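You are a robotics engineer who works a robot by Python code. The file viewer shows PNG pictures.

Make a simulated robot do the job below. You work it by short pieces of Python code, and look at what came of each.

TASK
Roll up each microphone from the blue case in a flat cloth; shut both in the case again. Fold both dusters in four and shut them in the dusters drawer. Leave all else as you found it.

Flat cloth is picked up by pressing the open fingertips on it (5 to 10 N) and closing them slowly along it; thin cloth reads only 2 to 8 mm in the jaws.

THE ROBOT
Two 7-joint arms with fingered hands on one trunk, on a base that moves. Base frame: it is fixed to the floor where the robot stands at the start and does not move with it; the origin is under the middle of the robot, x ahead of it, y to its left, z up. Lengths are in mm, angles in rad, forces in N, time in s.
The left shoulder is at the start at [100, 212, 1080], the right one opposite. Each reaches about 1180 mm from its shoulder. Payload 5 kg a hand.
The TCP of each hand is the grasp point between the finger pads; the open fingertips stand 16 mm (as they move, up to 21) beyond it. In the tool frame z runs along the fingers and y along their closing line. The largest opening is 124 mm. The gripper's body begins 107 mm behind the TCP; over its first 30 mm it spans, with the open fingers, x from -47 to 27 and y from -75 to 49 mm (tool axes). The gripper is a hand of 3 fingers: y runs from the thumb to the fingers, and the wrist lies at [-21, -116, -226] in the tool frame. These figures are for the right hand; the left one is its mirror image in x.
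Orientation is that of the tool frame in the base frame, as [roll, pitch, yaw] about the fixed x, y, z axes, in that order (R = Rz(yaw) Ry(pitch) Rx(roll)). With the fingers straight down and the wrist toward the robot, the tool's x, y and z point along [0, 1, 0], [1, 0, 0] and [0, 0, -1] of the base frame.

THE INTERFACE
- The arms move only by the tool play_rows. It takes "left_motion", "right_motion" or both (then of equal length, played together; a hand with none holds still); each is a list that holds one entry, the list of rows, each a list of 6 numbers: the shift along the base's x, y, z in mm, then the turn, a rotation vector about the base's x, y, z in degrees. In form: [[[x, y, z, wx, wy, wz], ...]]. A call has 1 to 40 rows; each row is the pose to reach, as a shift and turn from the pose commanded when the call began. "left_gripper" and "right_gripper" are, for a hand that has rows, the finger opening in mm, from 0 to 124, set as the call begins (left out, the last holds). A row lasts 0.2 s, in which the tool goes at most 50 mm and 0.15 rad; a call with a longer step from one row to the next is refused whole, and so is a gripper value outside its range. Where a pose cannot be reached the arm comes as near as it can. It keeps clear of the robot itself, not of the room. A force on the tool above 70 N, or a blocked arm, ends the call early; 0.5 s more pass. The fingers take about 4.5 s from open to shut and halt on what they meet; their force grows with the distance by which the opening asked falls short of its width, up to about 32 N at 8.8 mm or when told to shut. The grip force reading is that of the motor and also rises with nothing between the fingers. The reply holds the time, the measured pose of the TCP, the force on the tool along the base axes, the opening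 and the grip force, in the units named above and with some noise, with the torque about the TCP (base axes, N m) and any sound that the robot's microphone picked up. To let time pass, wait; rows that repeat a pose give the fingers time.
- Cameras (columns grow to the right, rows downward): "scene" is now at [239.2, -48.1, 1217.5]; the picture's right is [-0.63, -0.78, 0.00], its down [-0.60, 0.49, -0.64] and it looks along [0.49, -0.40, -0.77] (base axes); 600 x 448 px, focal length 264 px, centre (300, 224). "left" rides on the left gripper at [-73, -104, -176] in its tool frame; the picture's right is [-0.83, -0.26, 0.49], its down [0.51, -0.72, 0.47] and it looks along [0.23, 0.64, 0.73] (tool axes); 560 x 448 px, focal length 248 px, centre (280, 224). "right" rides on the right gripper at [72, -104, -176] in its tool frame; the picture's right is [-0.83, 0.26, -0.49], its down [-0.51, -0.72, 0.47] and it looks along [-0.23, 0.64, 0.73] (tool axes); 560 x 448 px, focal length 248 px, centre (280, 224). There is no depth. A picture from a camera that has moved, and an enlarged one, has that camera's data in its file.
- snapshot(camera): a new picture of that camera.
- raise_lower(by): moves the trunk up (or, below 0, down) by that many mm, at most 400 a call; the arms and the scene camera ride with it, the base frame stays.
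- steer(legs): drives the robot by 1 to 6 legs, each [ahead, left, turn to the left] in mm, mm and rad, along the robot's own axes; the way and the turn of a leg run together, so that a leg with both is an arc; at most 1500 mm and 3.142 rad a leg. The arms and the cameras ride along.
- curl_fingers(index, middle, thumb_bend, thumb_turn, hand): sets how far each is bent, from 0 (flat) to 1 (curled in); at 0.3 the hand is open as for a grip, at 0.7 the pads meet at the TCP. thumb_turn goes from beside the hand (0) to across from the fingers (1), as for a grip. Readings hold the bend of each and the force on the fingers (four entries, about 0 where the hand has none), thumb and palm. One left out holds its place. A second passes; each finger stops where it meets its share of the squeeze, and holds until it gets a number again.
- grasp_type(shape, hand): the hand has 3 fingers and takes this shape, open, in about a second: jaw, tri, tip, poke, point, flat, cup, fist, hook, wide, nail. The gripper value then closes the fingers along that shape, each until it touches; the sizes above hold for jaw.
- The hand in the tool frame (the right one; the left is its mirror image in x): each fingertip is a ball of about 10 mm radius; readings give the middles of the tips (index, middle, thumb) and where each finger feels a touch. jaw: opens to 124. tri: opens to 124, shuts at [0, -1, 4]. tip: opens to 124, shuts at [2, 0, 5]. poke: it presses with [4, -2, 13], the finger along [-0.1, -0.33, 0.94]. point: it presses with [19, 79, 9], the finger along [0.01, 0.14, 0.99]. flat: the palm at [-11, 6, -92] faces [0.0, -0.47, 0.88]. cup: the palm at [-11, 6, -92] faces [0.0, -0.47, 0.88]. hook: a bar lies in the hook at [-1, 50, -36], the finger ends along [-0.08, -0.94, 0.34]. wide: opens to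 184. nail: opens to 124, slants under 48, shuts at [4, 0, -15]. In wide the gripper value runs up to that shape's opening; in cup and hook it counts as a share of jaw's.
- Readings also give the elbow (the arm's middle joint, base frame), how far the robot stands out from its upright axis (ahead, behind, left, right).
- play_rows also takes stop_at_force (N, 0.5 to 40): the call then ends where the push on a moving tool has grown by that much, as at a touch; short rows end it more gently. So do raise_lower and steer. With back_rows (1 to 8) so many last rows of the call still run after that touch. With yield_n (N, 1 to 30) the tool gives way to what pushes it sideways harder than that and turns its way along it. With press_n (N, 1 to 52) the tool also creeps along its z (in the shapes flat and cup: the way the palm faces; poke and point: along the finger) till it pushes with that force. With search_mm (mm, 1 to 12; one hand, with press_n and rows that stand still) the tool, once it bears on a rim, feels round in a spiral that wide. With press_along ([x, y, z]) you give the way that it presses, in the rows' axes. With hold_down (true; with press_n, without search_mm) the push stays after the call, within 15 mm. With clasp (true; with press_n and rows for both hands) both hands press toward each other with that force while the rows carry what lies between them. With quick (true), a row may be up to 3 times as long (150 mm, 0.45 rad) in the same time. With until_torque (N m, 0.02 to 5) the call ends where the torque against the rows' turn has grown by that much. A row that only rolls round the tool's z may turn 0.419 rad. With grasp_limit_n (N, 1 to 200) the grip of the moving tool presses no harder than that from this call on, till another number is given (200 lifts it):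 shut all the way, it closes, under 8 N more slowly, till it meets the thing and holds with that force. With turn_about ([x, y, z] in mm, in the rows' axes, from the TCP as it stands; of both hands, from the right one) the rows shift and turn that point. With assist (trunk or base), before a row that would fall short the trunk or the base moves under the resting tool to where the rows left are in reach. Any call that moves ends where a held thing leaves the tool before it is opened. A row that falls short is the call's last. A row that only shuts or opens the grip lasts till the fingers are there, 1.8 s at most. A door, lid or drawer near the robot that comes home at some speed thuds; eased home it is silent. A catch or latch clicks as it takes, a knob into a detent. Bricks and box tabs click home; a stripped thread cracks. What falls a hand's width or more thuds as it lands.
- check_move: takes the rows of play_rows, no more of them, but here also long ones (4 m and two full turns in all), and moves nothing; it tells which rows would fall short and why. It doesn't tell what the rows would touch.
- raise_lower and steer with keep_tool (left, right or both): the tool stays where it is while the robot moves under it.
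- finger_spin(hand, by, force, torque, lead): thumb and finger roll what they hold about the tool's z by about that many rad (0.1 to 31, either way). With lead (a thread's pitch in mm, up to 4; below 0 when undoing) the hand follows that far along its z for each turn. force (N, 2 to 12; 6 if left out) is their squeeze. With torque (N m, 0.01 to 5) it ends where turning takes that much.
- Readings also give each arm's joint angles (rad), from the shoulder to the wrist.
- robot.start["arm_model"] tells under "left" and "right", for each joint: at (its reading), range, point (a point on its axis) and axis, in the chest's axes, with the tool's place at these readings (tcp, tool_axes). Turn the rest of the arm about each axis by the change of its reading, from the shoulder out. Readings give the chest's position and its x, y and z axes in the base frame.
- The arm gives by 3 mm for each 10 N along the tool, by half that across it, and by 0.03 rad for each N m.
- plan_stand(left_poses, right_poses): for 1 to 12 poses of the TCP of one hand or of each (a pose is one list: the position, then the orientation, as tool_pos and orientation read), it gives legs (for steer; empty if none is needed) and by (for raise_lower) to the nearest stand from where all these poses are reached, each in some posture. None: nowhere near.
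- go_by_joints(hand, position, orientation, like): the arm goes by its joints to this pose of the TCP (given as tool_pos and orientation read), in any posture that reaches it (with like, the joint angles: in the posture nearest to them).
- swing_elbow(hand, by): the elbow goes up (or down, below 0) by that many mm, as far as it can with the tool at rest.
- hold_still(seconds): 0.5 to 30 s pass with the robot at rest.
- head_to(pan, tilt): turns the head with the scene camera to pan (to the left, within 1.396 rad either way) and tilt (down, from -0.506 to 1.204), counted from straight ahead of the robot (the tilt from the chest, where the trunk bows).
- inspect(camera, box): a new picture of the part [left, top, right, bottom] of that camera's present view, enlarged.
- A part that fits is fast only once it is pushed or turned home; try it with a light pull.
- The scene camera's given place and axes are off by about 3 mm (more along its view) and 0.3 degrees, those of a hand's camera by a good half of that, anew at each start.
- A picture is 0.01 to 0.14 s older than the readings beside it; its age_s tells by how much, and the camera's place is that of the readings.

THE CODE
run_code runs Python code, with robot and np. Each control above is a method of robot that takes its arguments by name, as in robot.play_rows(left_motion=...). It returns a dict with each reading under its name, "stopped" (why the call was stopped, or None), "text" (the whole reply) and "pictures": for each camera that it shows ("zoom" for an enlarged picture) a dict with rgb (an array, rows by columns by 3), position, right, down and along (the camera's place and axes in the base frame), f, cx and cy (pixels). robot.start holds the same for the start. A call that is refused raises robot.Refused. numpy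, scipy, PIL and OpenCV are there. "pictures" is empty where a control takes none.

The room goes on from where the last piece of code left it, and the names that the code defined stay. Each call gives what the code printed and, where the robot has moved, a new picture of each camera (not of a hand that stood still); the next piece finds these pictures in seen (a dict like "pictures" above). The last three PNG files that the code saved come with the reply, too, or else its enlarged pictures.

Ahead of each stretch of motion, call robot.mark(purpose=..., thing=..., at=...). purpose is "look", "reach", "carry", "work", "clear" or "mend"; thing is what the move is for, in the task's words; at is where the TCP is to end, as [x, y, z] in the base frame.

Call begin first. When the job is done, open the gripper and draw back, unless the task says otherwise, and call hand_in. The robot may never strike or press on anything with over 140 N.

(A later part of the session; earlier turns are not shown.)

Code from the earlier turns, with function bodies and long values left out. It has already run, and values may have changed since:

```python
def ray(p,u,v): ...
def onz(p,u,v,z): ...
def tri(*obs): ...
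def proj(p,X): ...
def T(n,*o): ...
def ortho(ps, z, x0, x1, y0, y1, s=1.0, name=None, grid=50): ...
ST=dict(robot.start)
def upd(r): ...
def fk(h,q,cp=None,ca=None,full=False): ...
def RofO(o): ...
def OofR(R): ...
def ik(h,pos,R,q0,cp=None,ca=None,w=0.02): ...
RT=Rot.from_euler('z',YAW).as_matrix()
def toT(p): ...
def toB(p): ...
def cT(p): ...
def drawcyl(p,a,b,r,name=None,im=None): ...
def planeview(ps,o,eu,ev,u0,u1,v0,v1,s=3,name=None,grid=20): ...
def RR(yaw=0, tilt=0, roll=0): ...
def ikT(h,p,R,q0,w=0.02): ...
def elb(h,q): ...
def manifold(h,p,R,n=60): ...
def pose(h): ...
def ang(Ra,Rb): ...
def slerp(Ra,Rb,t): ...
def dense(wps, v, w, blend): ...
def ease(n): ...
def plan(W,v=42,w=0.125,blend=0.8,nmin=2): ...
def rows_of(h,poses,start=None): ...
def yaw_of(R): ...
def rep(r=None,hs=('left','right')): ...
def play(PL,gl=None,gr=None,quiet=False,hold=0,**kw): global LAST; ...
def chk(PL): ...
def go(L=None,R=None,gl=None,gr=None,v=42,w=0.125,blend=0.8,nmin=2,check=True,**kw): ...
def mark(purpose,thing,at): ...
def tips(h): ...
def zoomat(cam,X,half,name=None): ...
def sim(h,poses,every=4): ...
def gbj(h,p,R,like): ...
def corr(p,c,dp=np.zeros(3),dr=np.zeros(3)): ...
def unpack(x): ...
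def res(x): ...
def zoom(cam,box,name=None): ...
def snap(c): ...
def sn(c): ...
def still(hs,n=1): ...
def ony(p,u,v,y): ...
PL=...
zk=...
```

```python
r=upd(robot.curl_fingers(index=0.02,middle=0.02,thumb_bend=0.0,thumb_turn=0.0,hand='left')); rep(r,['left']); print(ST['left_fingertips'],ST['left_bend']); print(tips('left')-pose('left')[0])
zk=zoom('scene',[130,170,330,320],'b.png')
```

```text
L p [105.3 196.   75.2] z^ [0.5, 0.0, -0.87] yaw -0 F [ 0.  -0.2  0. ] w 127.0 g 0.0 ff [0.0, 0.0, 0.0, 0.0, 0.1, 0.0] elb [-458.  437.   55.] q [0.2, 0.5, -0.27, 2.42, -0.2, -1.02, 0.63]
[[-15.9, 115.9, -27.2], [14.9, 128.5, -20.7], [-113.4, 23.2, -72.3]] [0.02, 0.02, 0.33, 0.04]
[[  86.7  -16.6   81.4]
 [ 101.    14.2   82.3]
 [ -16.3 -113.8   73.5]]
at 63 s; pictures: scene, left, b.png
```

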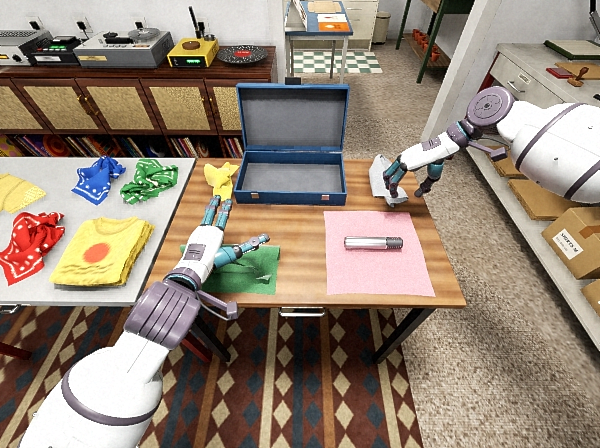

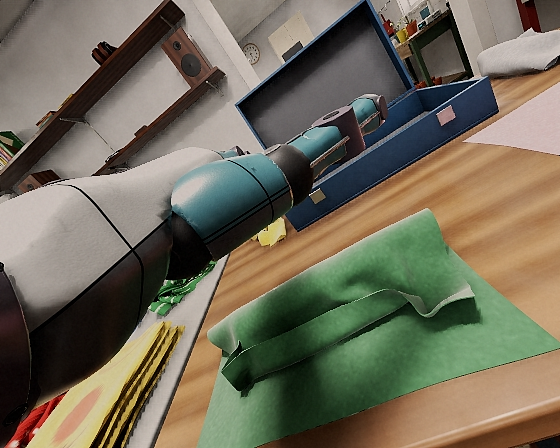

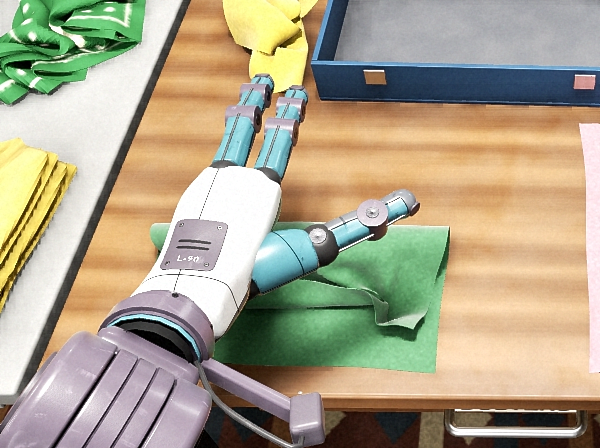

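```python
mark('reach','black microphone in the green cloth',[84,196,-32])
go(L=[([84,196,-15],RR(0,30))],v=30)
go(L=[([84,196,-42],RR(0,30))],v=4,stop_at_force=3)
a=zoom('right',[140,0,280,112],'a.png'); zk=zoom('scene',[150,200,310,320],'b.png')
```

```text
left joints allow a turn about the tool's z of: [5.236, -0.524]
L p [ 83.6 195.9 -15.1] z^ [0.5, -0.0, -0.87] yaw -0 F [ 0.  -0.1 -0.2] w 207.3 g 0.0 ff [0.0, 0.1, 0.0, 0.1, 0.1, 0.0] elb [-522.  414.   57.] q [0.06, 0.45, -0.26, 2.29, -0.34, -0.79, 0.7]
STOPPED: stopped in row 9 (left hand): the force on the tool changed by as much as was asked; the commanded pose now lies on the row's line, as far along as the tool got
left joints allow a turn about the tool's z of: [5.236, -0.524] | stopped in row 9 (left hand): the force on the tool changed by as much as was asked; the commanded pose now lies on the row's line, as far along as the tool got
L p [ 84.2 195.8 -37.7] z^ [0.5, 0.0, -0.86] yaw 0 F [ 0.2 -0.1  2.3] w 209.2 g 0.1 ff [0.6, 0.1, 0.1, 0.1, 0.0, 0.1] elb [-529.  401.   53.] q [0.04, 0.42, -0.26, 2.24, -0.37, -0.73, 0.71]
at 67 s; pictures: scene, left, a.png, b.png
```

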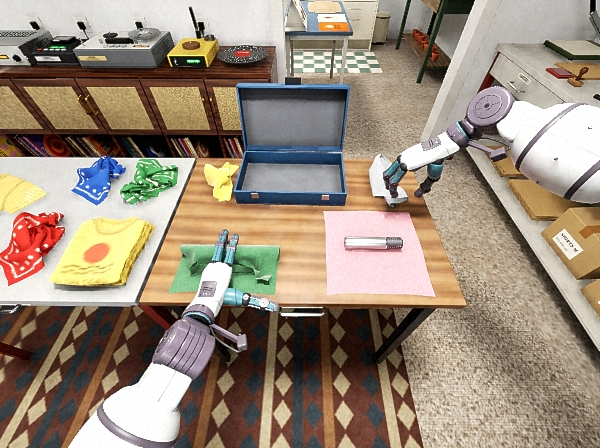

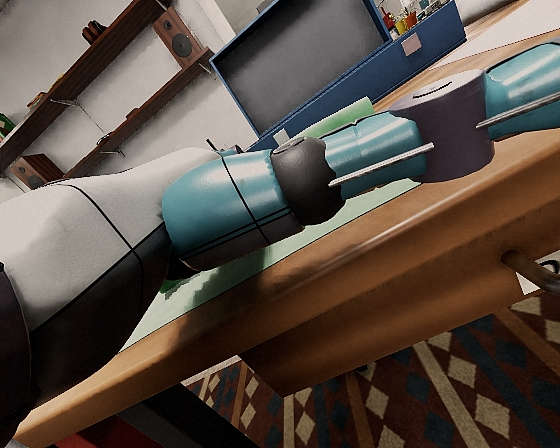

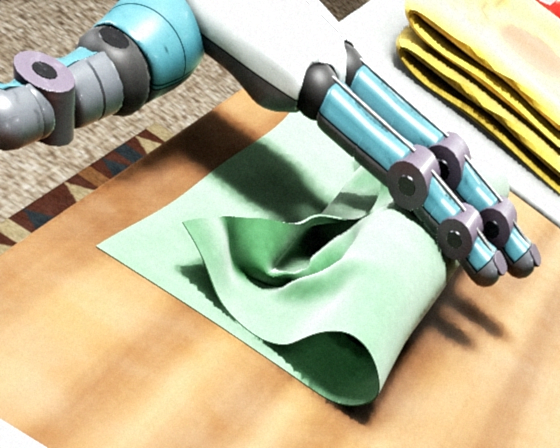

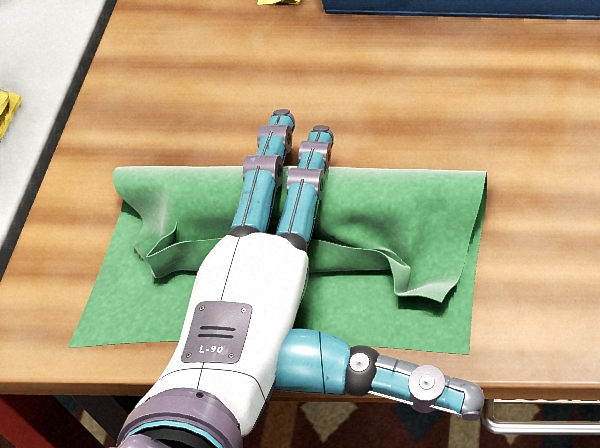

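```python
print(tips('left'),ST['left_fingertips'])
mark('work','black microphone in the green cloth',[154,196,-45])
p0=pose('left')[0]
PL=plan({'left':[(p0+[68,0,-7.5],RR(0,30))]},v=9)
play(PL,press_n=3.5,press_along=[0,0,-1])
a=zoom('right',[140,0,280,112],'a.png'); zk=zoom('scene',[150,200,310,320],'b.png');print(tips('left'))
```

```text
[[170.8 180.7  42.8]
 [184.8 211.6  44.7]
 [-19.8  62.7  29. ]] [[-15.9, 115.2, -26.1], [14.9, 128.5, -20.7], [-132.8, -57.3, -110.0]]
STOPPED: stopped in row 10 (left hand): the held thing left the tool; the commanded pose is now the measured one
left joints allow a turn about the tool's z of: [5.236, -0.524] | stopped in row 10 (left hand): the held thing left the tool; the commanded pose is now the measured one
L p [152.3 195.9 -42.3] z^ [0.5, -0.0, -0.87] yaw -0 F [ 0.1 -0.1  0.3] w 209.9 g 0.2 ff [0.1, 0.0, 0.0, 0.0, 0.0, 0.0] elb [-461.  400.   38.] q [0.2, 0.42, -0.29, 2.12, -0.29, -0.75, 0.67]
[[239.6 180.5  40. ]
 [253.2 210.8  39.8]
 [ 47.4  63.5  24.7]]
at 70 s; pictures: scene, left, a.png, b.png
```

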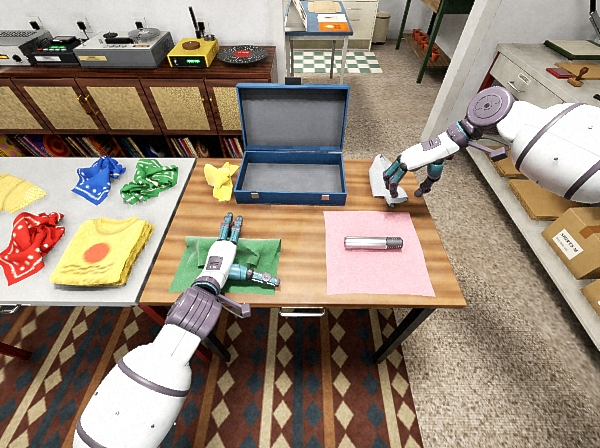

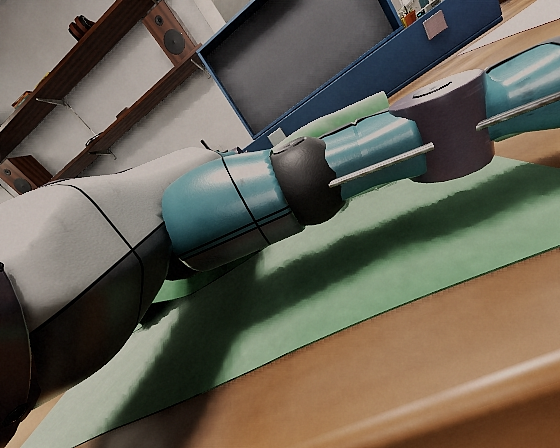

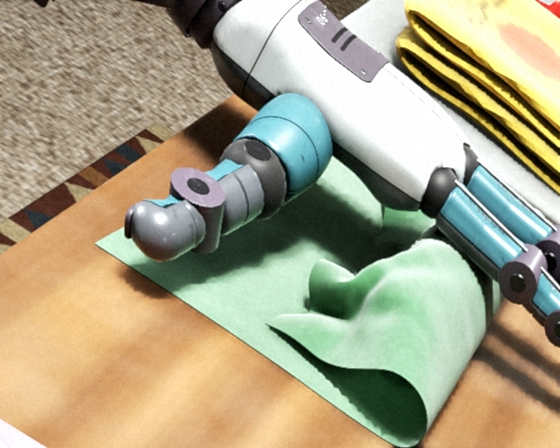

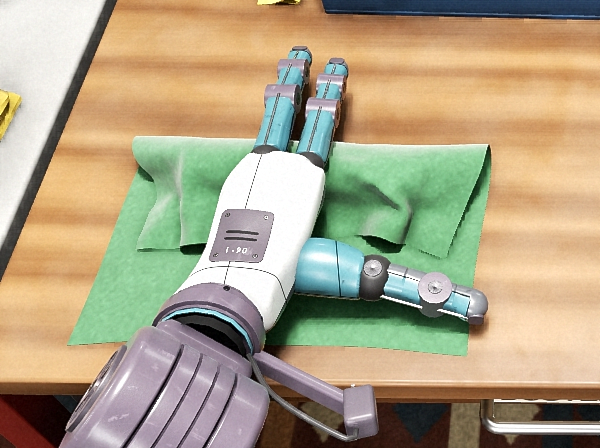

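```python
o1=ortho([zk],4,0,260,30,360,2.0,'c.png',grid=20)
mark('work','black microphone in the green cloth',[72,196,-37])
p0=pose('left')[0]
play({'left':[(p0+[0,0,-2],RR(0,30))]*3},press_n=4.5,press_along=[0,0,-1])
p0=pose('left')[0]
PL=plan({'left':[(p0+[-80,0,5],RR(0,30))]},v=8)
play(PL,press_n=4.5,press_along=[0,0,-1])
a=zoom('right',[140,0,280,112],'a.png'); zk=zoom('scene',[150,200,310,320],'b.png');print(tips('left'))
```

```text
left joints allow a turn about the tool's z of: [5.236, -0.524]
L p [152.1 195.5 -44.9] z^ [0.5, -0.01, -0.86] yaw -0 F [ 0.2 -0.2  4.4] w 209.3 g 0.1 ff [0.7, 0.0, 0.0, 0.1, 0.0, 0.0] elb [-462.  399.   37.] q [0.2, 0.41, -0.28, 2.12, -0.3, -0.74, 0.68]
left joints allow a turn about the tool's z of: [5.236, -0.349]
L p [ 72.8 195.7 -39.9] z^ [0.51, 0.0, -0.86] yaw 1 F [1.8 1.  7.3] w 208.8 g 1.2 ff [1.2, 0.1, 0.1, 0.1, 0.0, 0.0] elb [-546.  391.   54.] q [0.0, 0.39, -0.24, 2.25, -0.38, -0.71, 0.69]
[[158.1 179.4  41.4]
 [173.  211.6  42.9]
 [-31.3  62.3  26.4]]
at 74 s; pictures: scene, left, c.png, a.png, b.png
```

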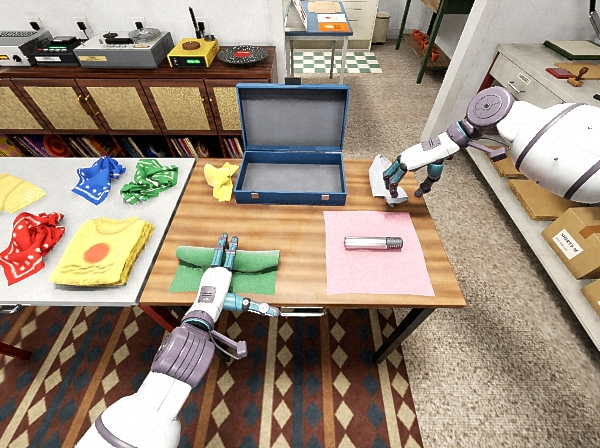

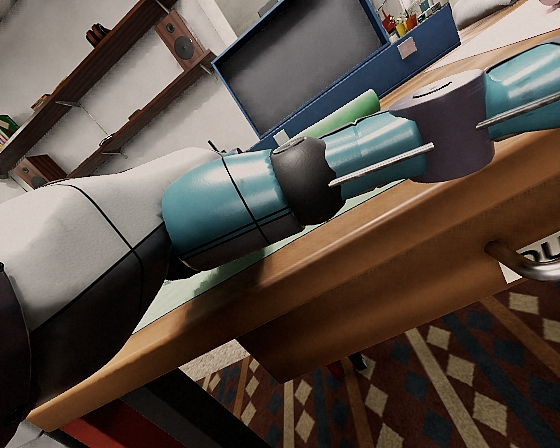

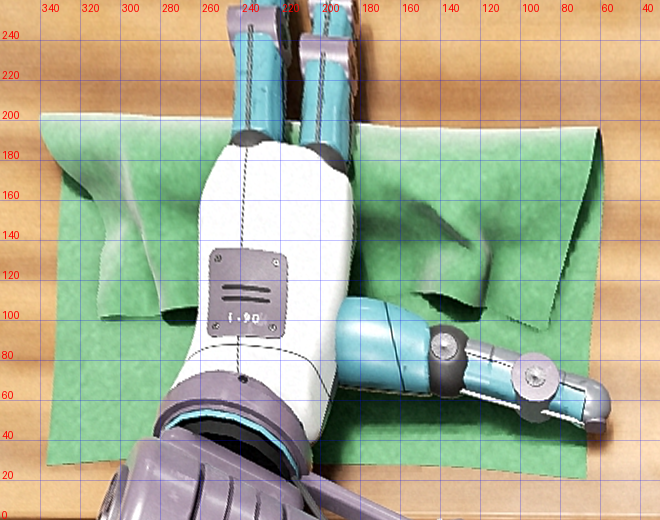

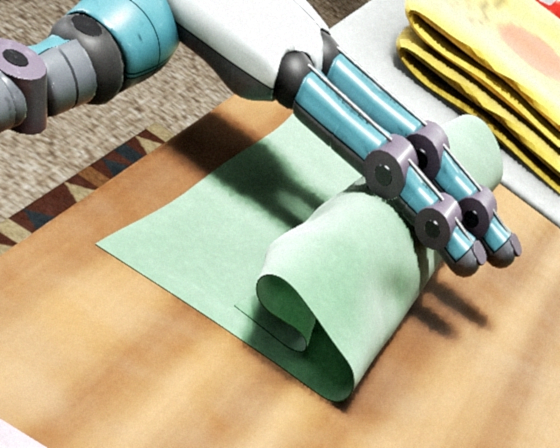

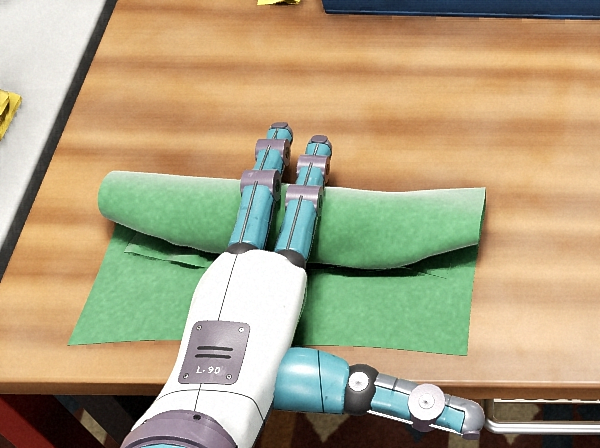

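```python
mark('work','black microphone in the green cloth',[-3,192,-31])
p0=pose('left')[0]
PL=plan({'left':[(p0+[-76,-4,7],RR(4,30))]},v=8)
play(PL,press_n=4.5,press_along=[0,0,-1])
a=zoom('right',[130,0,270,112],'a.png'); zk=zoom('scene',[150,200,310,320],'b.png');print(tips('left'))
o1=ortho([zk],4,-20,200,30,360,2.0,'c.png',grid=20)
```

```text
left joints allow a turn about the tool's z of: [5.236, -0.349]
L p [ -3.5 192.  -34.5] z^ [0.5, 0.03, -0.86] yaw 3 F [ 0.8 -0.1  6.2] w 208.9 g 0.1 ff [0.5, 0.1, 0.1, 0.1, 0.0, 0.0] elb [-633.  350.   79.] q [-0.19, 0.3, -0.21, 2.36, -0.52, -0.67, 0.7]
[[ 84.9 177.9  51.3]
 [ 94.9 213.   49.8]
 [-99.9  52.8  31.3]]
at 78 s; pictures: scene, left, a.png, b.png, c.png
```

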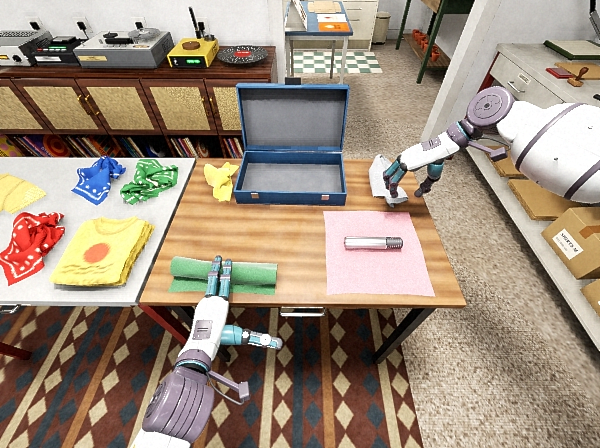

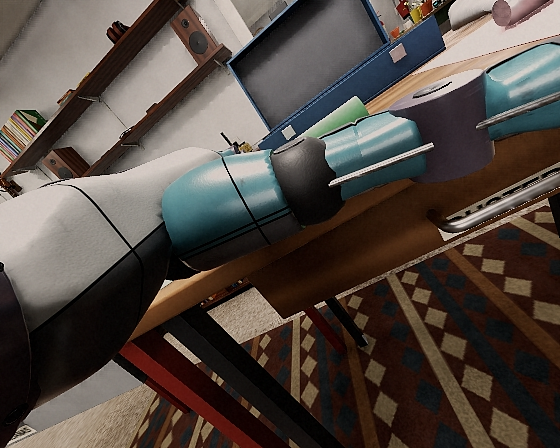

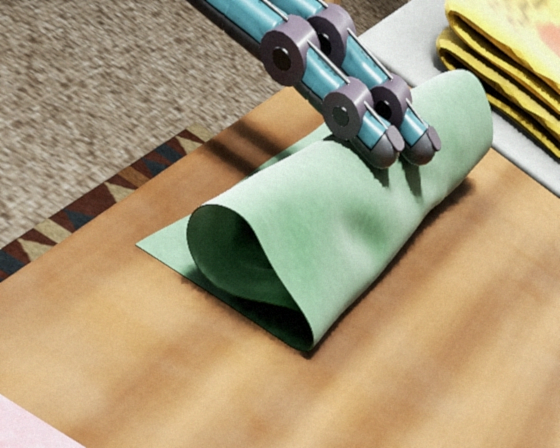

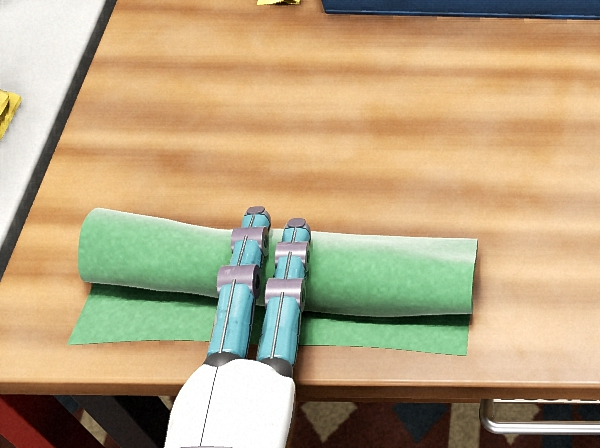

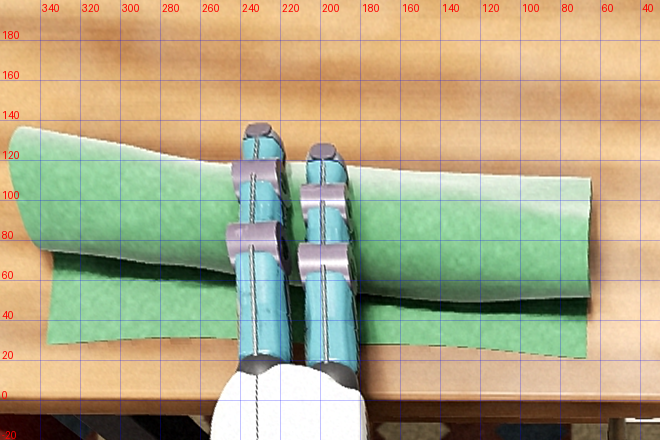

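```python
mark('work','black microphone in the green cloth',[-46,192,-31])
go(L=[([0,192,-20],RR(3,30)),([33,196,-20],RR(0,30)),([33,196,-33],RR(0,30))],v=14,quiet=True)
p0=pose('left')[0]
play({'left':[(p0+[0,0,-3],RR(0,30))]*4},press_n=4.5,press_along=[0,0,-1])
p0=pose('left')[0]
PL=plan({'left':[(p0+[-76,-3,7],RR(3,30))]},v=8)
if chk(PL): play(PL,press_n=4.5,press_along=[0,0,-1])
a=zoom('right',[120,0,260,112],'a.png'); zk=zoom('scene',[150,200,310,320],'b.png');print(tips('left'))
o1=ortho([zk],4,-40,160,30,360,2.0,'c.png',grid=20)
```

```text
STOPPED: stopped in row 4 (left hand): the held thing left the tool; the commanded pose is now the measured one
left joints allow a turn about the tool's z of: [5.411, -0.349] | stopped in row 4 (left hand): the held thing left the tool; the commanded pose is now the measured one
L p [ 13.  194.3 -22.6] z^ [0.49, 0.02, -0.87] yaw 2 F [ 0.1 -0.1  0. ] w 210.4 g 0.0 ff [0.1, 0.1, 0.1, 0.0, 0.0, 0.0] elb [-607.  373.   73.] q [-0.13, 0.36, -0.22, 2.38, -0.44, -0.74, 0.67]
left joints allow a turn about the tool's z of: [5.411, -0.349]
L p [ 13.2 194.5 -32.1] z^ [0.5, -0.0, -0.87] yaw 0 F [-0.1 -0.3  0. ] w 210.7 g 0.1 ff [0.0, 0.0, 0.0, 0.0, 0.0, 0.0] elb [-610.  383.   78.] q [-0.15, 0.38, -0.21, 2.35, -0.43, -0.67, 0.68]
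12 rows: every row is in reach
left joints allow a turn about the tool's z of: [5.061, -0.175]
L p [-63.6 190.7 -33.3] z^ [0.51, 0.02, -0.86] yaw 3 F [-0.   0.2  3.2] w 210.1 g 0.1 ff [0.0, 0.0, 0.0, 0.0, 0.1, 0.0] elb [-702.  330.  121.] q [-0.36, 0.26, -0.17, 2.42, -0.58, -0.55, 0.71]
[[  24.2  180.2   49.6]
 [  35.5  210.5   52.3]
 [-162.4   53.1   32.4]]
at 84 s; pictures: scene, left, a.png, b.png, c.png
```

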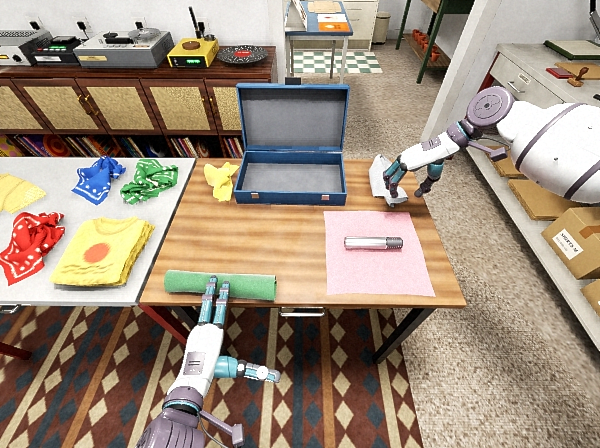

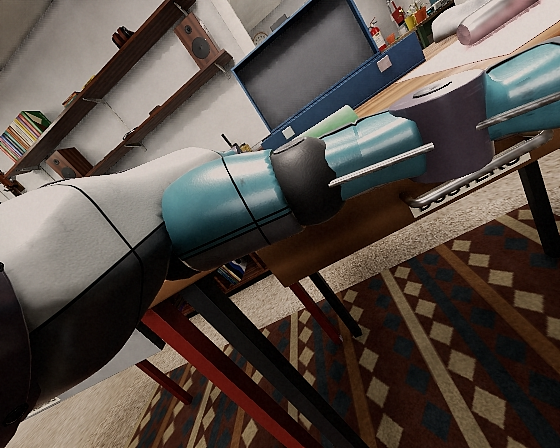

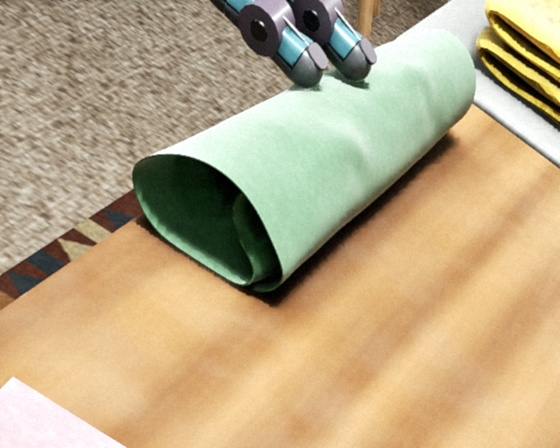

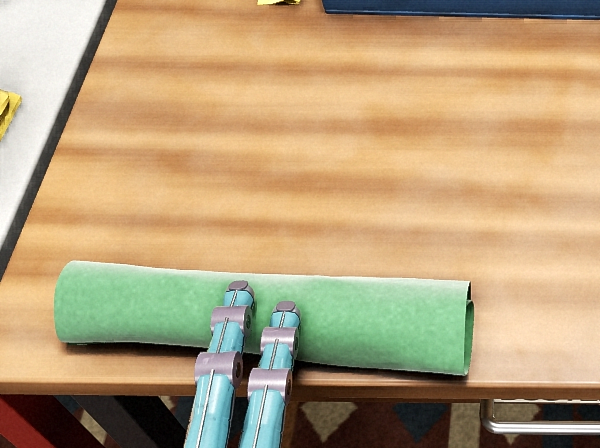

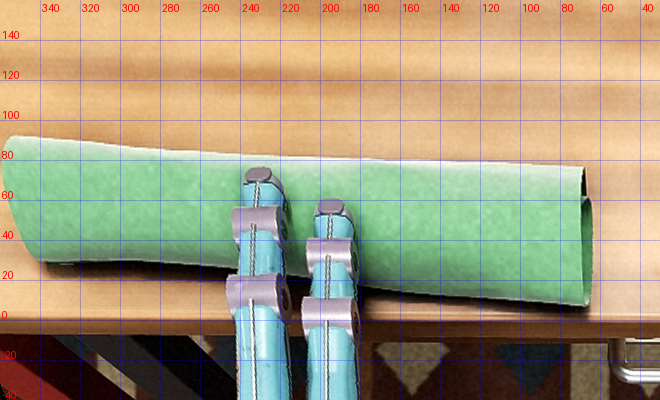

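```python
import re
def play(PL,gl=None,gr=None,quiet=False,hold=0,cont=False,**kw):
    n=len(next(iter(PL.values())))
    if hold: PL={h:PL[h]+[PL[h][-1]]*hold for h in PL}; n+=hold
    a={h+'_motion':[rows_of(h,PL[h])] for h in PL}
    if gl is not None: a['left_gripper']=gl
    if gr is not None: a['right_gripper']=gr
    k2=dict(kw)
    if 'press_along' in k2: k2['press_along']=[float(x) for x in RT@np.array(k2['press_along'],float)]
    r=upd(robot.play_rows(**a,**k2))
    global LAST; LAST=r
    if r['stopped'] and cont and 'left the tool' in r['stopped']:
        print('(cont)',r['stopped'][:60])
        h=next(iter(PL)); 
        d=[sum(np.linalg.norm(PL[g][i][0]-pose(g)[0])/45+ang(PL[g][i][1],pose(g)[1])/.14 for g in PL) for i in range(n)]
        i=min(int(np.argmin(d))+1,n-1)
        P2={g:[((pose(g)[0]+PL[g][i][0])/2,slerp(pose(g)[1],PL[g][i][1],.5))]+PL[g][i:] for g in PL}
        return play(P2,quiet=quiet,cont=cont,**kw)
    if not quiet or r['stopped']: rep(r,list(PL))
    return r
def rep(r=None,hs=('left','right')):
    if r is not None and r.get('stopped'): print('STOPPED:',r['stopped'][:110])
    if r is not None:
        keys=('clock','left_','right_','trunk travel','robot x','stands out','chest','head pan','left joints allow','right joints allow','stopped in')
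        ex=[l for l in r['text'].split('\n') if not l.startswith(keys)]
        if ex: print(' | '.join(ex))
    for h in hs:
        p,R=pose(h)
        print(h[0].upper(),'p',p,'z^',np.round(R[:,2],2).tolist(),'yaw %.0f'%yaw_of(R),'F',RT.T@np.array(ST[h+'_force']),'w',ST[h+'_width'],'g',ST[h+'_finger_force'],'elb',toT(ST[h+'_elbow']).round(),'q',np.round(ST[h+'_joint angles'],2).tolist())
mark('reach','rolled black microphone',[45,196,95])
PL=plan({'left':[([-62,191,-5],RR(3,30)),([0,194,55],RR(0,18)),([45,196,90],RR(-3,-5))]},v=30,blend=1)
if chk(PL):
    play(PL,cont=True)
    r=upd(robot.grasp_type(shape='jaw',hand='left')); rep(r,['left'])
    zk=zoom('scene',[150,200,310,320]); o1=ortho([zk],28,-40,160,30,360,2.0,'c.png',grid=20)
    ortho([snap('left')],28,-40,160,30,360,2.0,'b.png',grid=20)
```

```text
10 rows: left hand would fall short: row 3, 4, 5, 6, 7, 8, 9, 10 (row 3: joint 4 at its end (1 is at the shoulder); short by 6.0 mm and 0.017 rad; another posture of the arm reaches the last pose; with assist the robot looks for a place from which the rows are in reach)
left fingertips at the last pose, as now bent (base frame): [[713.0, -217.0, 905.0], [730.0, -189.0, 900.0], [531.0, -308.0, 1005.0]]
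at 84 s; pictures: scene
```

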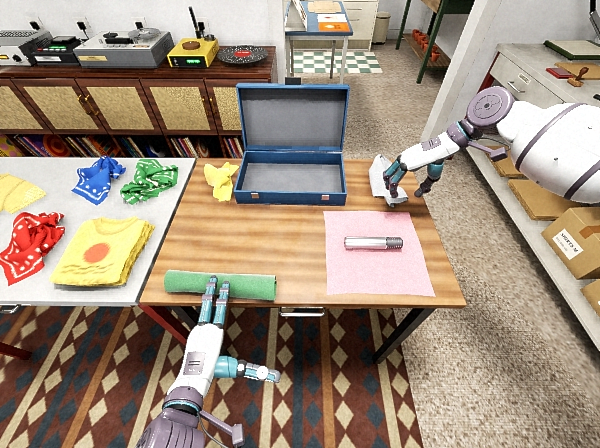

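```python
mark('reach','rolled black microphone',[62,196,82])
PL=plan({'left':[([-58,191,-17],RR(3,30)),([30,194,15],RR(0,20)),([64,196,82],RR(-3,-6))]},v=28,blend=0.7)
if chk(PL):
    play(PL,cont=True)
    r=upd(robot.grasp_type(shape='jaw',hand='left')); rep(r,['left'])
    zk=zoom('scene',[150,200,310,320]); o1=ortho([zk],28,-40,160,30,360,2.0,'c.png',grid=20)
    ortho([snap('left')],28,-40,160,30,360,2.0,'b.png',grid=20)
```

```text
10 rows: every row is in reach
(cont) stopped in row 4 (left hand): the held thing left the tool; 
L p [ 64.8 196.2  82.3] z^ [-0.1, 0.01, -0.99] yaw -3 F [-0.2 -0.   0.1] w 209.9 g 0.1 elb [-319.  414.   48.] q [0.52, 0.44, -0.22, 2.39, 0.33, -1.82, 0.44]
L p [ 65.  196.4  82. ] z^ [-0.1, 0.01, -0.99] yaw -3 F [-0.2  0.3 -0.1] w 121.0 g 0.0 elb [-319.  414.   48.] q [0.52, 0.44, -0.22, 2.39, 0.33, -1.82, 0.44]
at 88 s; pictures: scene, left, c.png, b.png
```

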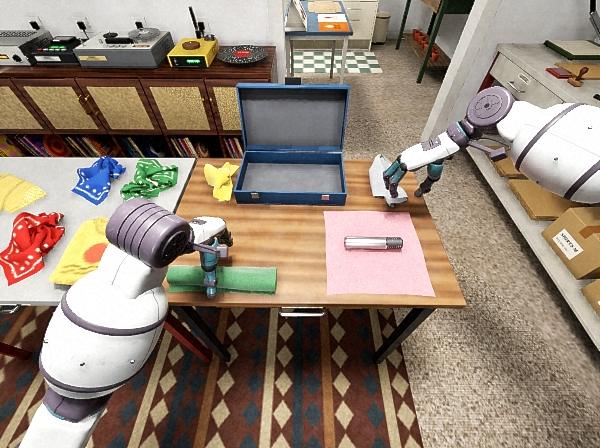

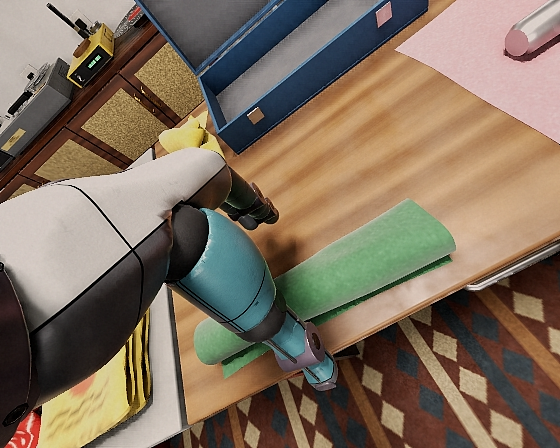

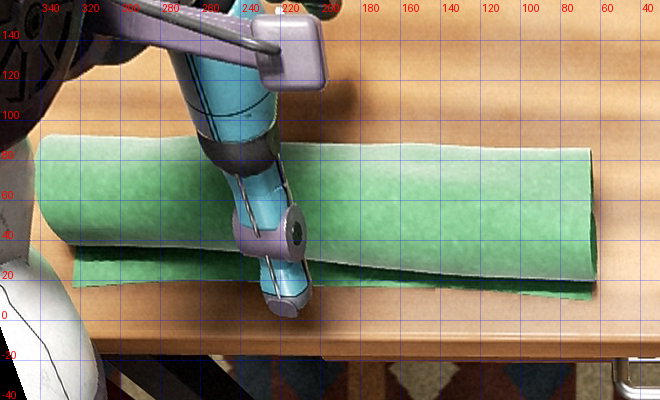

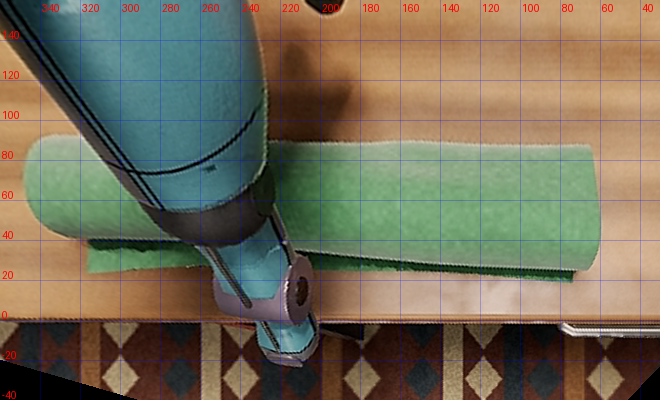

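```python
mark('reach','rolled black microphone',[61,197,30])
r=upd(robot.swing_elbow(hand='left',by=170)); rep(r,['left'])
go(L=[([62,197,60],RR(-2.5,-12)),([61,197,30],RR(-2.5,-12))],gl=78,nmin=9)
play(still(['left']),gl=30,grasp_limit_n=15)
zk=zoom('scene',[150,200,310,320],'a.png')
```

```text
L p [ 64.9 196.6  81.6] z^ [-0.1, 0.01, -0.99] yaw -3 F [-0.3 -0.   0.1] w 122.8 g 0.1 elb [-254.  586.  209.] q [0.83, 0.93, -0.7, 2.39, 0.57, -1.56, 0.96]
L p [ 60.5 196.5  29.8] z^ [-0.21, 0.0, -0.98] yaw -3 F [-0.2  0.1  0.1] w 77.8 g 0.1 elb [-259.  575.  193.] q [0.8, 0.9, -0.73, 2.29, 0.6, -1.54, 0.93]
L p [ 61.  196.6  30.8] z^ [-0.21, 0.0, -0.98] yaw -3 F [ 0.4 -0.3  3. ] w 37.8 g 14.9 elb [-259.  575.  193.] q [0.8, 0.9, -0.73, 2.29, 0.6, -1.54, 0.93]
at 94 s; pictures: scene, left, a.png
```

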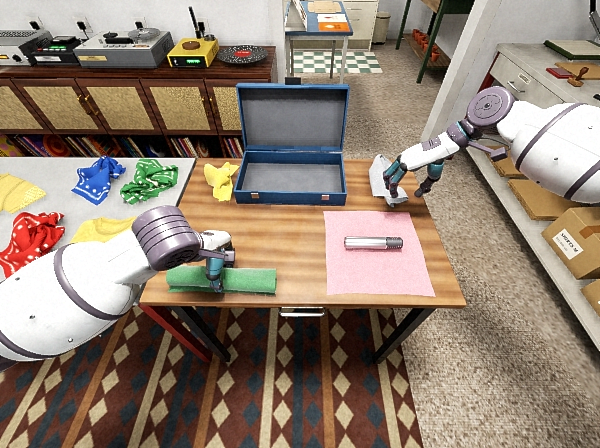

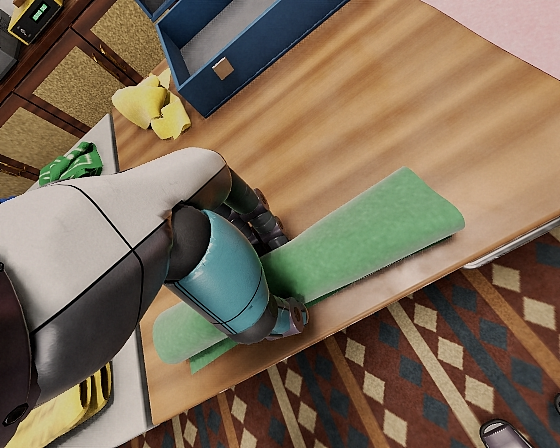

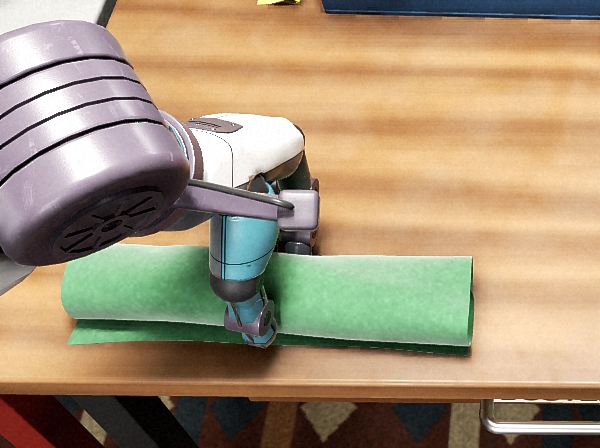

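```python
mark('carry','rolled black microphone',[420,29,110])
go(L=[([66,196,55],RR(-2.5,-12))],v=10)
assert ST['left_force'][2]<-2.3
go(L=[([110,185,90],RR(-2.5,-8)),([280,60,128],RR(-2,5)),([415,29,122],RR(-1.7,12))],v=32,blend=1.5)
zk=zoom('scene',[200,110,380,245],'a.png'); a=zoom('right',[120,0,400,224],'b.png')
```

```text
STOPPED: stopped in row 5 (left hand): the held thing left the tool; the commanded pose is now the measured one
L p [ 65.4 196.   54.2] z^ [-0.21, 0.01, -0.98] yaw -2 F [-0.2  0.1  0. ] w 27.5 g 0.1 elb [-248.  574.  197.] q [0.84, 0.89, -0.71, 2.31, 0.63, -1.6, 0.93]
Traceback (most recent call last):
  File "code47", line 3, in <module>
    assert ST['left_force'][2]<-2.3
           ^^^^^^^^^^^^^^^^^^^^^^^^
AssertionError
at 96 s; pictures: scene, left
```

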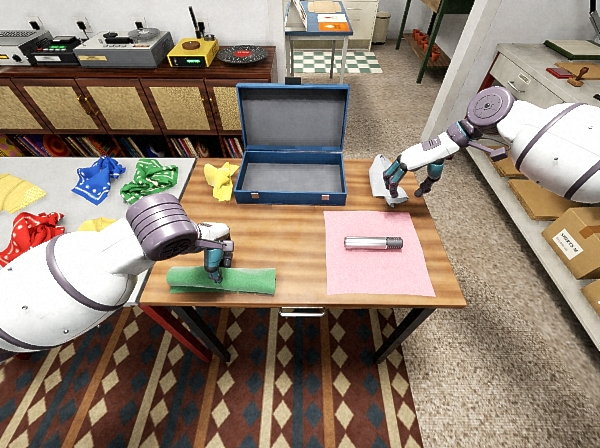

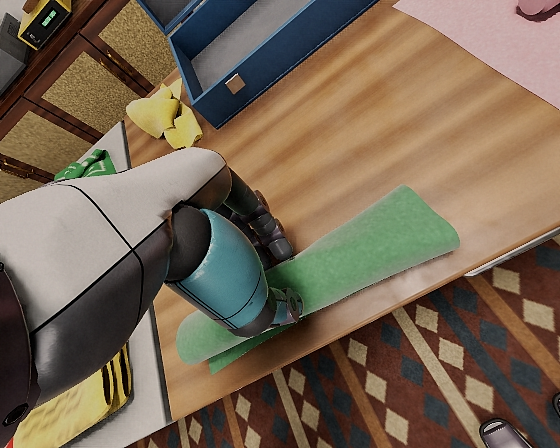

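```python
zk=zoom('scene',[150,220,300,320],'a.png'); o1=ortho([zk],24,-40,160,30,360,2.0,'c.png',grid=20); a=zoom('right',[120,0,260,112],'b.png'); print(tips('left'))
```

```text
[[ 87.6 187.6  44. ]
 [ 89.3 210.2  44.1]
 [ 40.8 197.1  55.5]]
at 96 s; pictures: a.png, c.png, b.png
```

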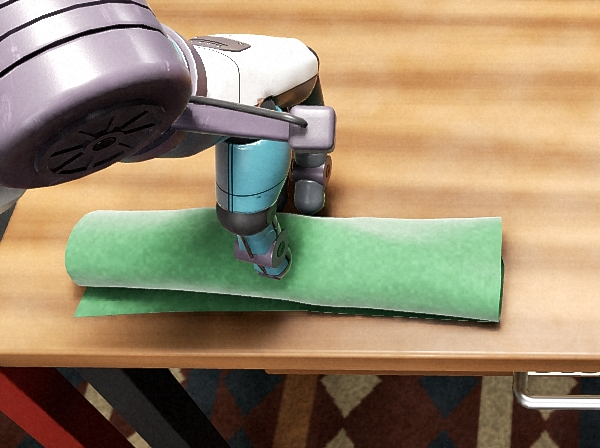

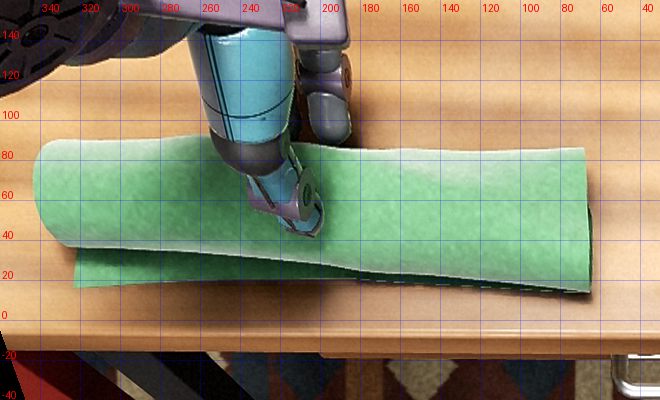

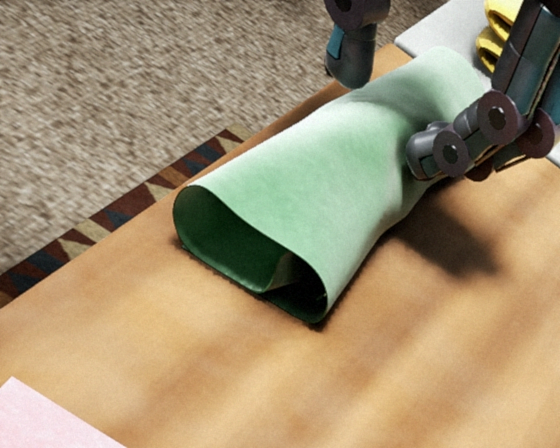

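```python
mark('mend','rolled black microphone',[58,197,20])
go(L=[([59,197,58],RR(-2.5,-3))],gl=82,nmin=8,quiet=True)
go(L=[([58,197,20.5],RR(-2.5,0))],v=14)
play(still(['left']),gl=25,grasp_limit_n=18)
go(L=[([64,196,45],RR(-2.5,0))],v=8)
zk=zoom('scene',[150,220,300,320],'a.png'); a=zoom('right',[120,0,260,112],'b.png')
```

```text
L p [ 58.6 196.9  20.4] z^ [0.0, 0.0, -1.0] yaw -3 F [-0.1  0.2  0.1] w 81.1 g 0.1 elb [-300.  589.  193.] q [0.67, 0.94, -0.74, 2.37, 0.32, -1.39, 1.0]
L p [ 58.8 196.9  20.7] z^ [0.0, 0.0, -1.0] yaw -3 F [-0.1  0.1  0.1] w 32.3 g 18.1 elb [-300.  589.  193.] q [0.67, 0.94, -0.74, 2.37, 0.32, -1.39, 1.0]
L p [ 63.8 195.6  45.5] z^ [-0.01, 0.0, -1.0] yaw -2 F [-0.2  0.1 -3.2] w 32.0 g 18.2 elb [-288.  587.  195.] q [0.71, 0.94, -0.71, 2.39, 0.38, -1.44, 0.99]
at 103 s; pictures: scene, left, a.png, b.png
```

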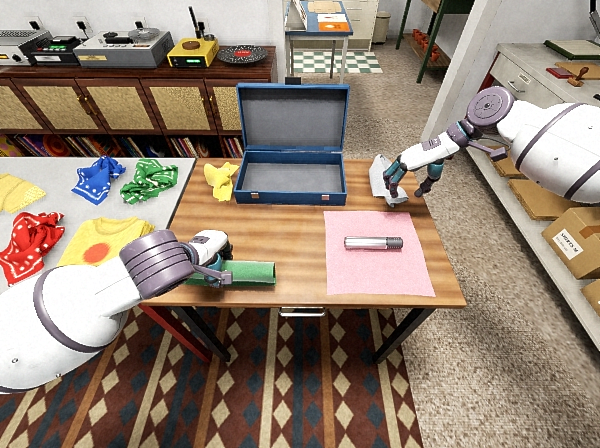

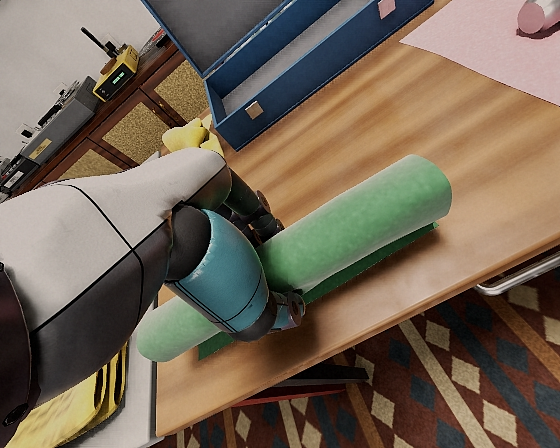

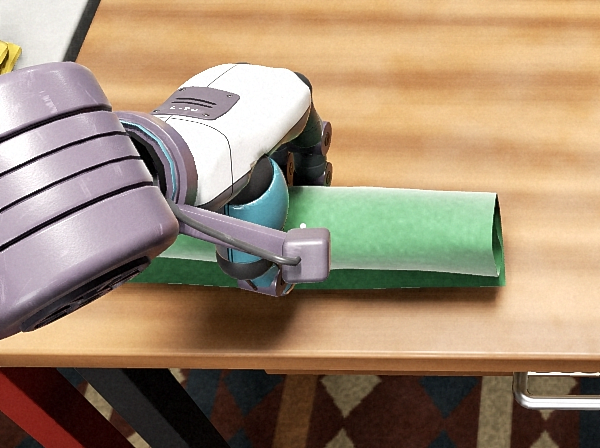

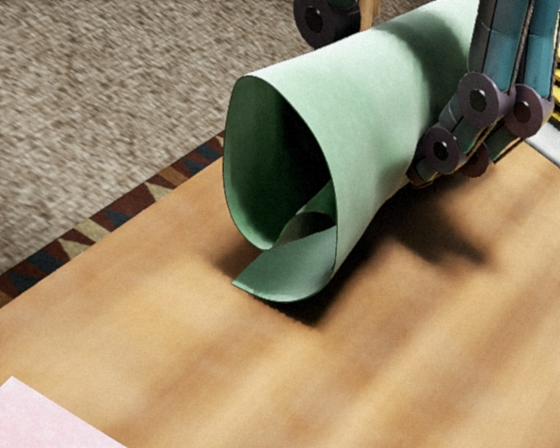

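```python
mark('carry','rolled black microphone',[412,29,112])
go(L=[([110,185,75],RR(-2.5,0)),([270,60,122],RR(-2,4)),([412,29,116],RR(-1.7,8))],v=30,blend=1.5)
zk=zoom('scene',[200,110,380,245],'a.png'); a=zoom('right',[220,40,420,200],'b.png')
```

```text
L p [412.2  29.3 115.2] z^ [0.14, -0.01, -0.99] yaw -2 F [-0.1  0.1 -3.1] w 31.5 g 17.8 elb [-39. 353. 195.] q [1.27, 0.34, -0.84, 1.57, 0.31, -1.34, 0.78]
at 108 s; pictures: scene, left, a.png, b.png
```

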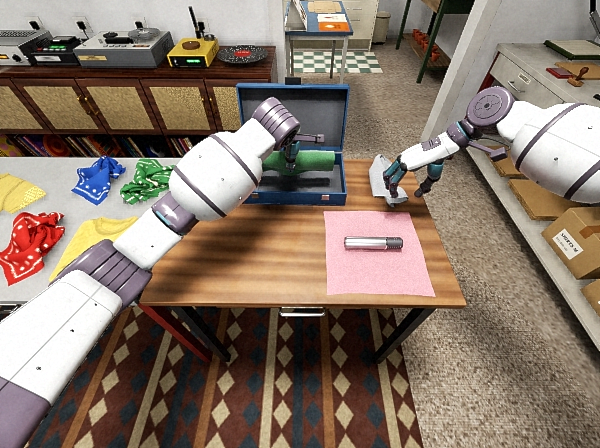

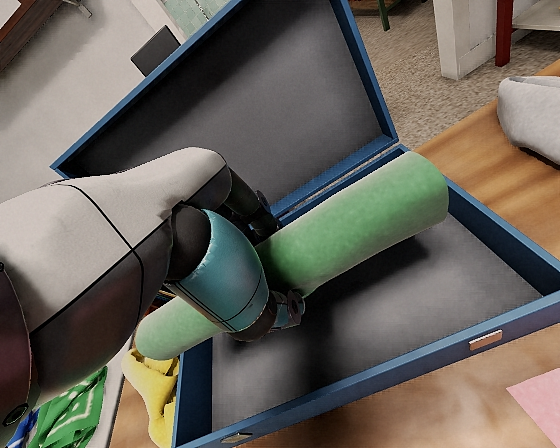

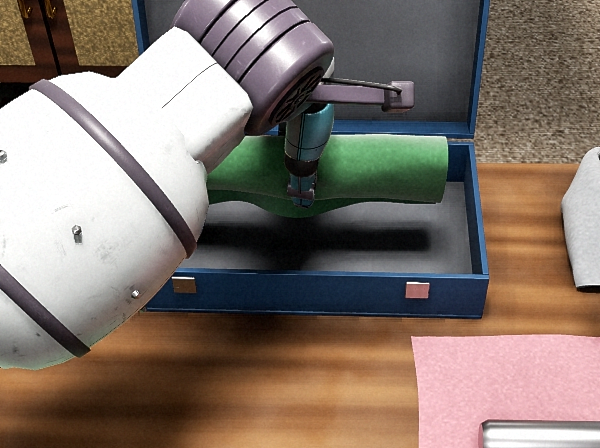

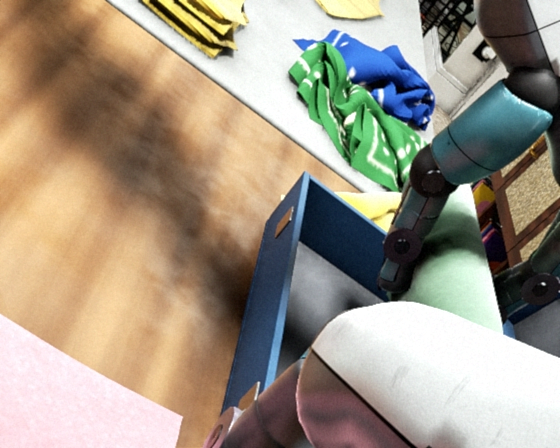

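```python
mark('carry','rolled black microphone',[470,28,27])
go(L=[([412,29,66],RR(-1.7,8)),([432,29,47],RR(-1.7,8)),([469,28,37],RR(-1.7,9))],v=16)
go(L=[([470,28,20],RR(-1.7,9))],v=3,stop_at_force=3.5)
zk=zoom('scene',[220,120,370,232],'a.png')
```

```text
L p [468.6  28.4  36.3] z^ [0.16, -0.0, -0.99] yaw -2 F [-0.2  0.3 -3.4] w 31.4 g 17.9 elb [-31. 320. 191.] q [1.28, 0.28, -0.88, 1.3, 0.26, -1.12, 0.76]
STOPPED: stopped in row 6 (left hand): the force on the tool changed by as much as was asked; the commanded pose now li
L p [469.5  28.3  29.3] z^ [0.16, -0.0, -0.99] yaw -2 F [-0.1  0.3 -2.5] w 31.4 g 17.6 elb [-32. 318. 189.] q [1.27, 0.27, -0.88, 1.29, 0.26, -1.11, 0.76]
at 113 s; pictures: scene, left, a.png
```

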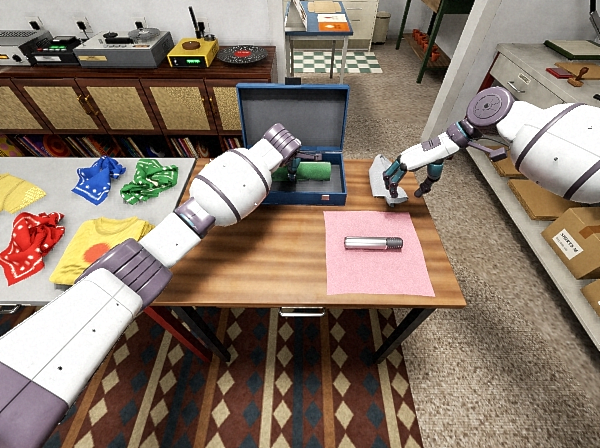

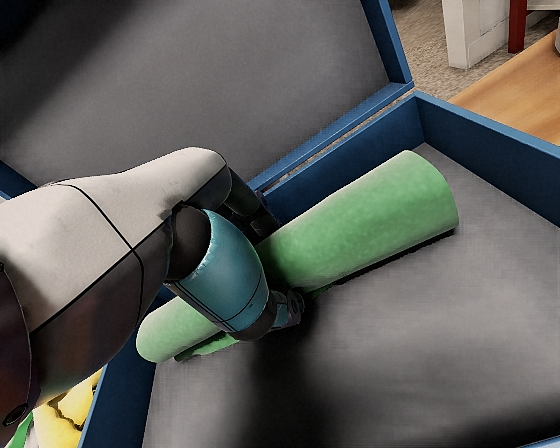

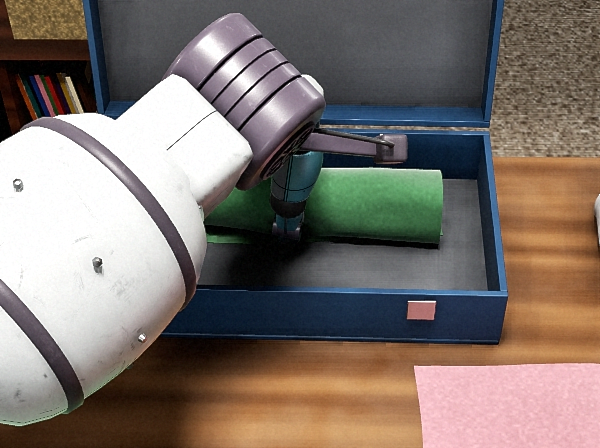

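```python
mark('clear','rolled black microphone',[455,28,110])
p0,Rr=pose('left')
play({'left':[(p0+np.array([-2,0,2.5])*t,Rr) for t in np.linspace(0,1,7)[1:]]},gl=66,cont=True)
go(L=[([466,28,65],RR(-1.7,7)),([455,30,105],RR(-1.7,4))],v=16,cont=True)
zk=zoom('scene',[220,120,370,232],'a.png')
```

```text
L p [467.3  27.5  32.4] z^ [0.16, -0.0, -0.99] yaw -2 F [-0.5  0.   1.3] w 66.7 g 0.1 elb [-32. 319. 189.] q [1.27, 0.27, -0.88, 1.3, 0.26, -1.12, 0.76]
L p [455.   30.7 104.3] z^ [0.07, 0.0, -1.0] yaw -2 F [-0.1  0.1  0. ] w 66.5 g 0.0 elb [-13. 322. 217.] q [1.34, 0.28, -0.84, 1.36, 0.37, -1.31, 0.69]
at 118 s; pictures: scene, left, a.png
```

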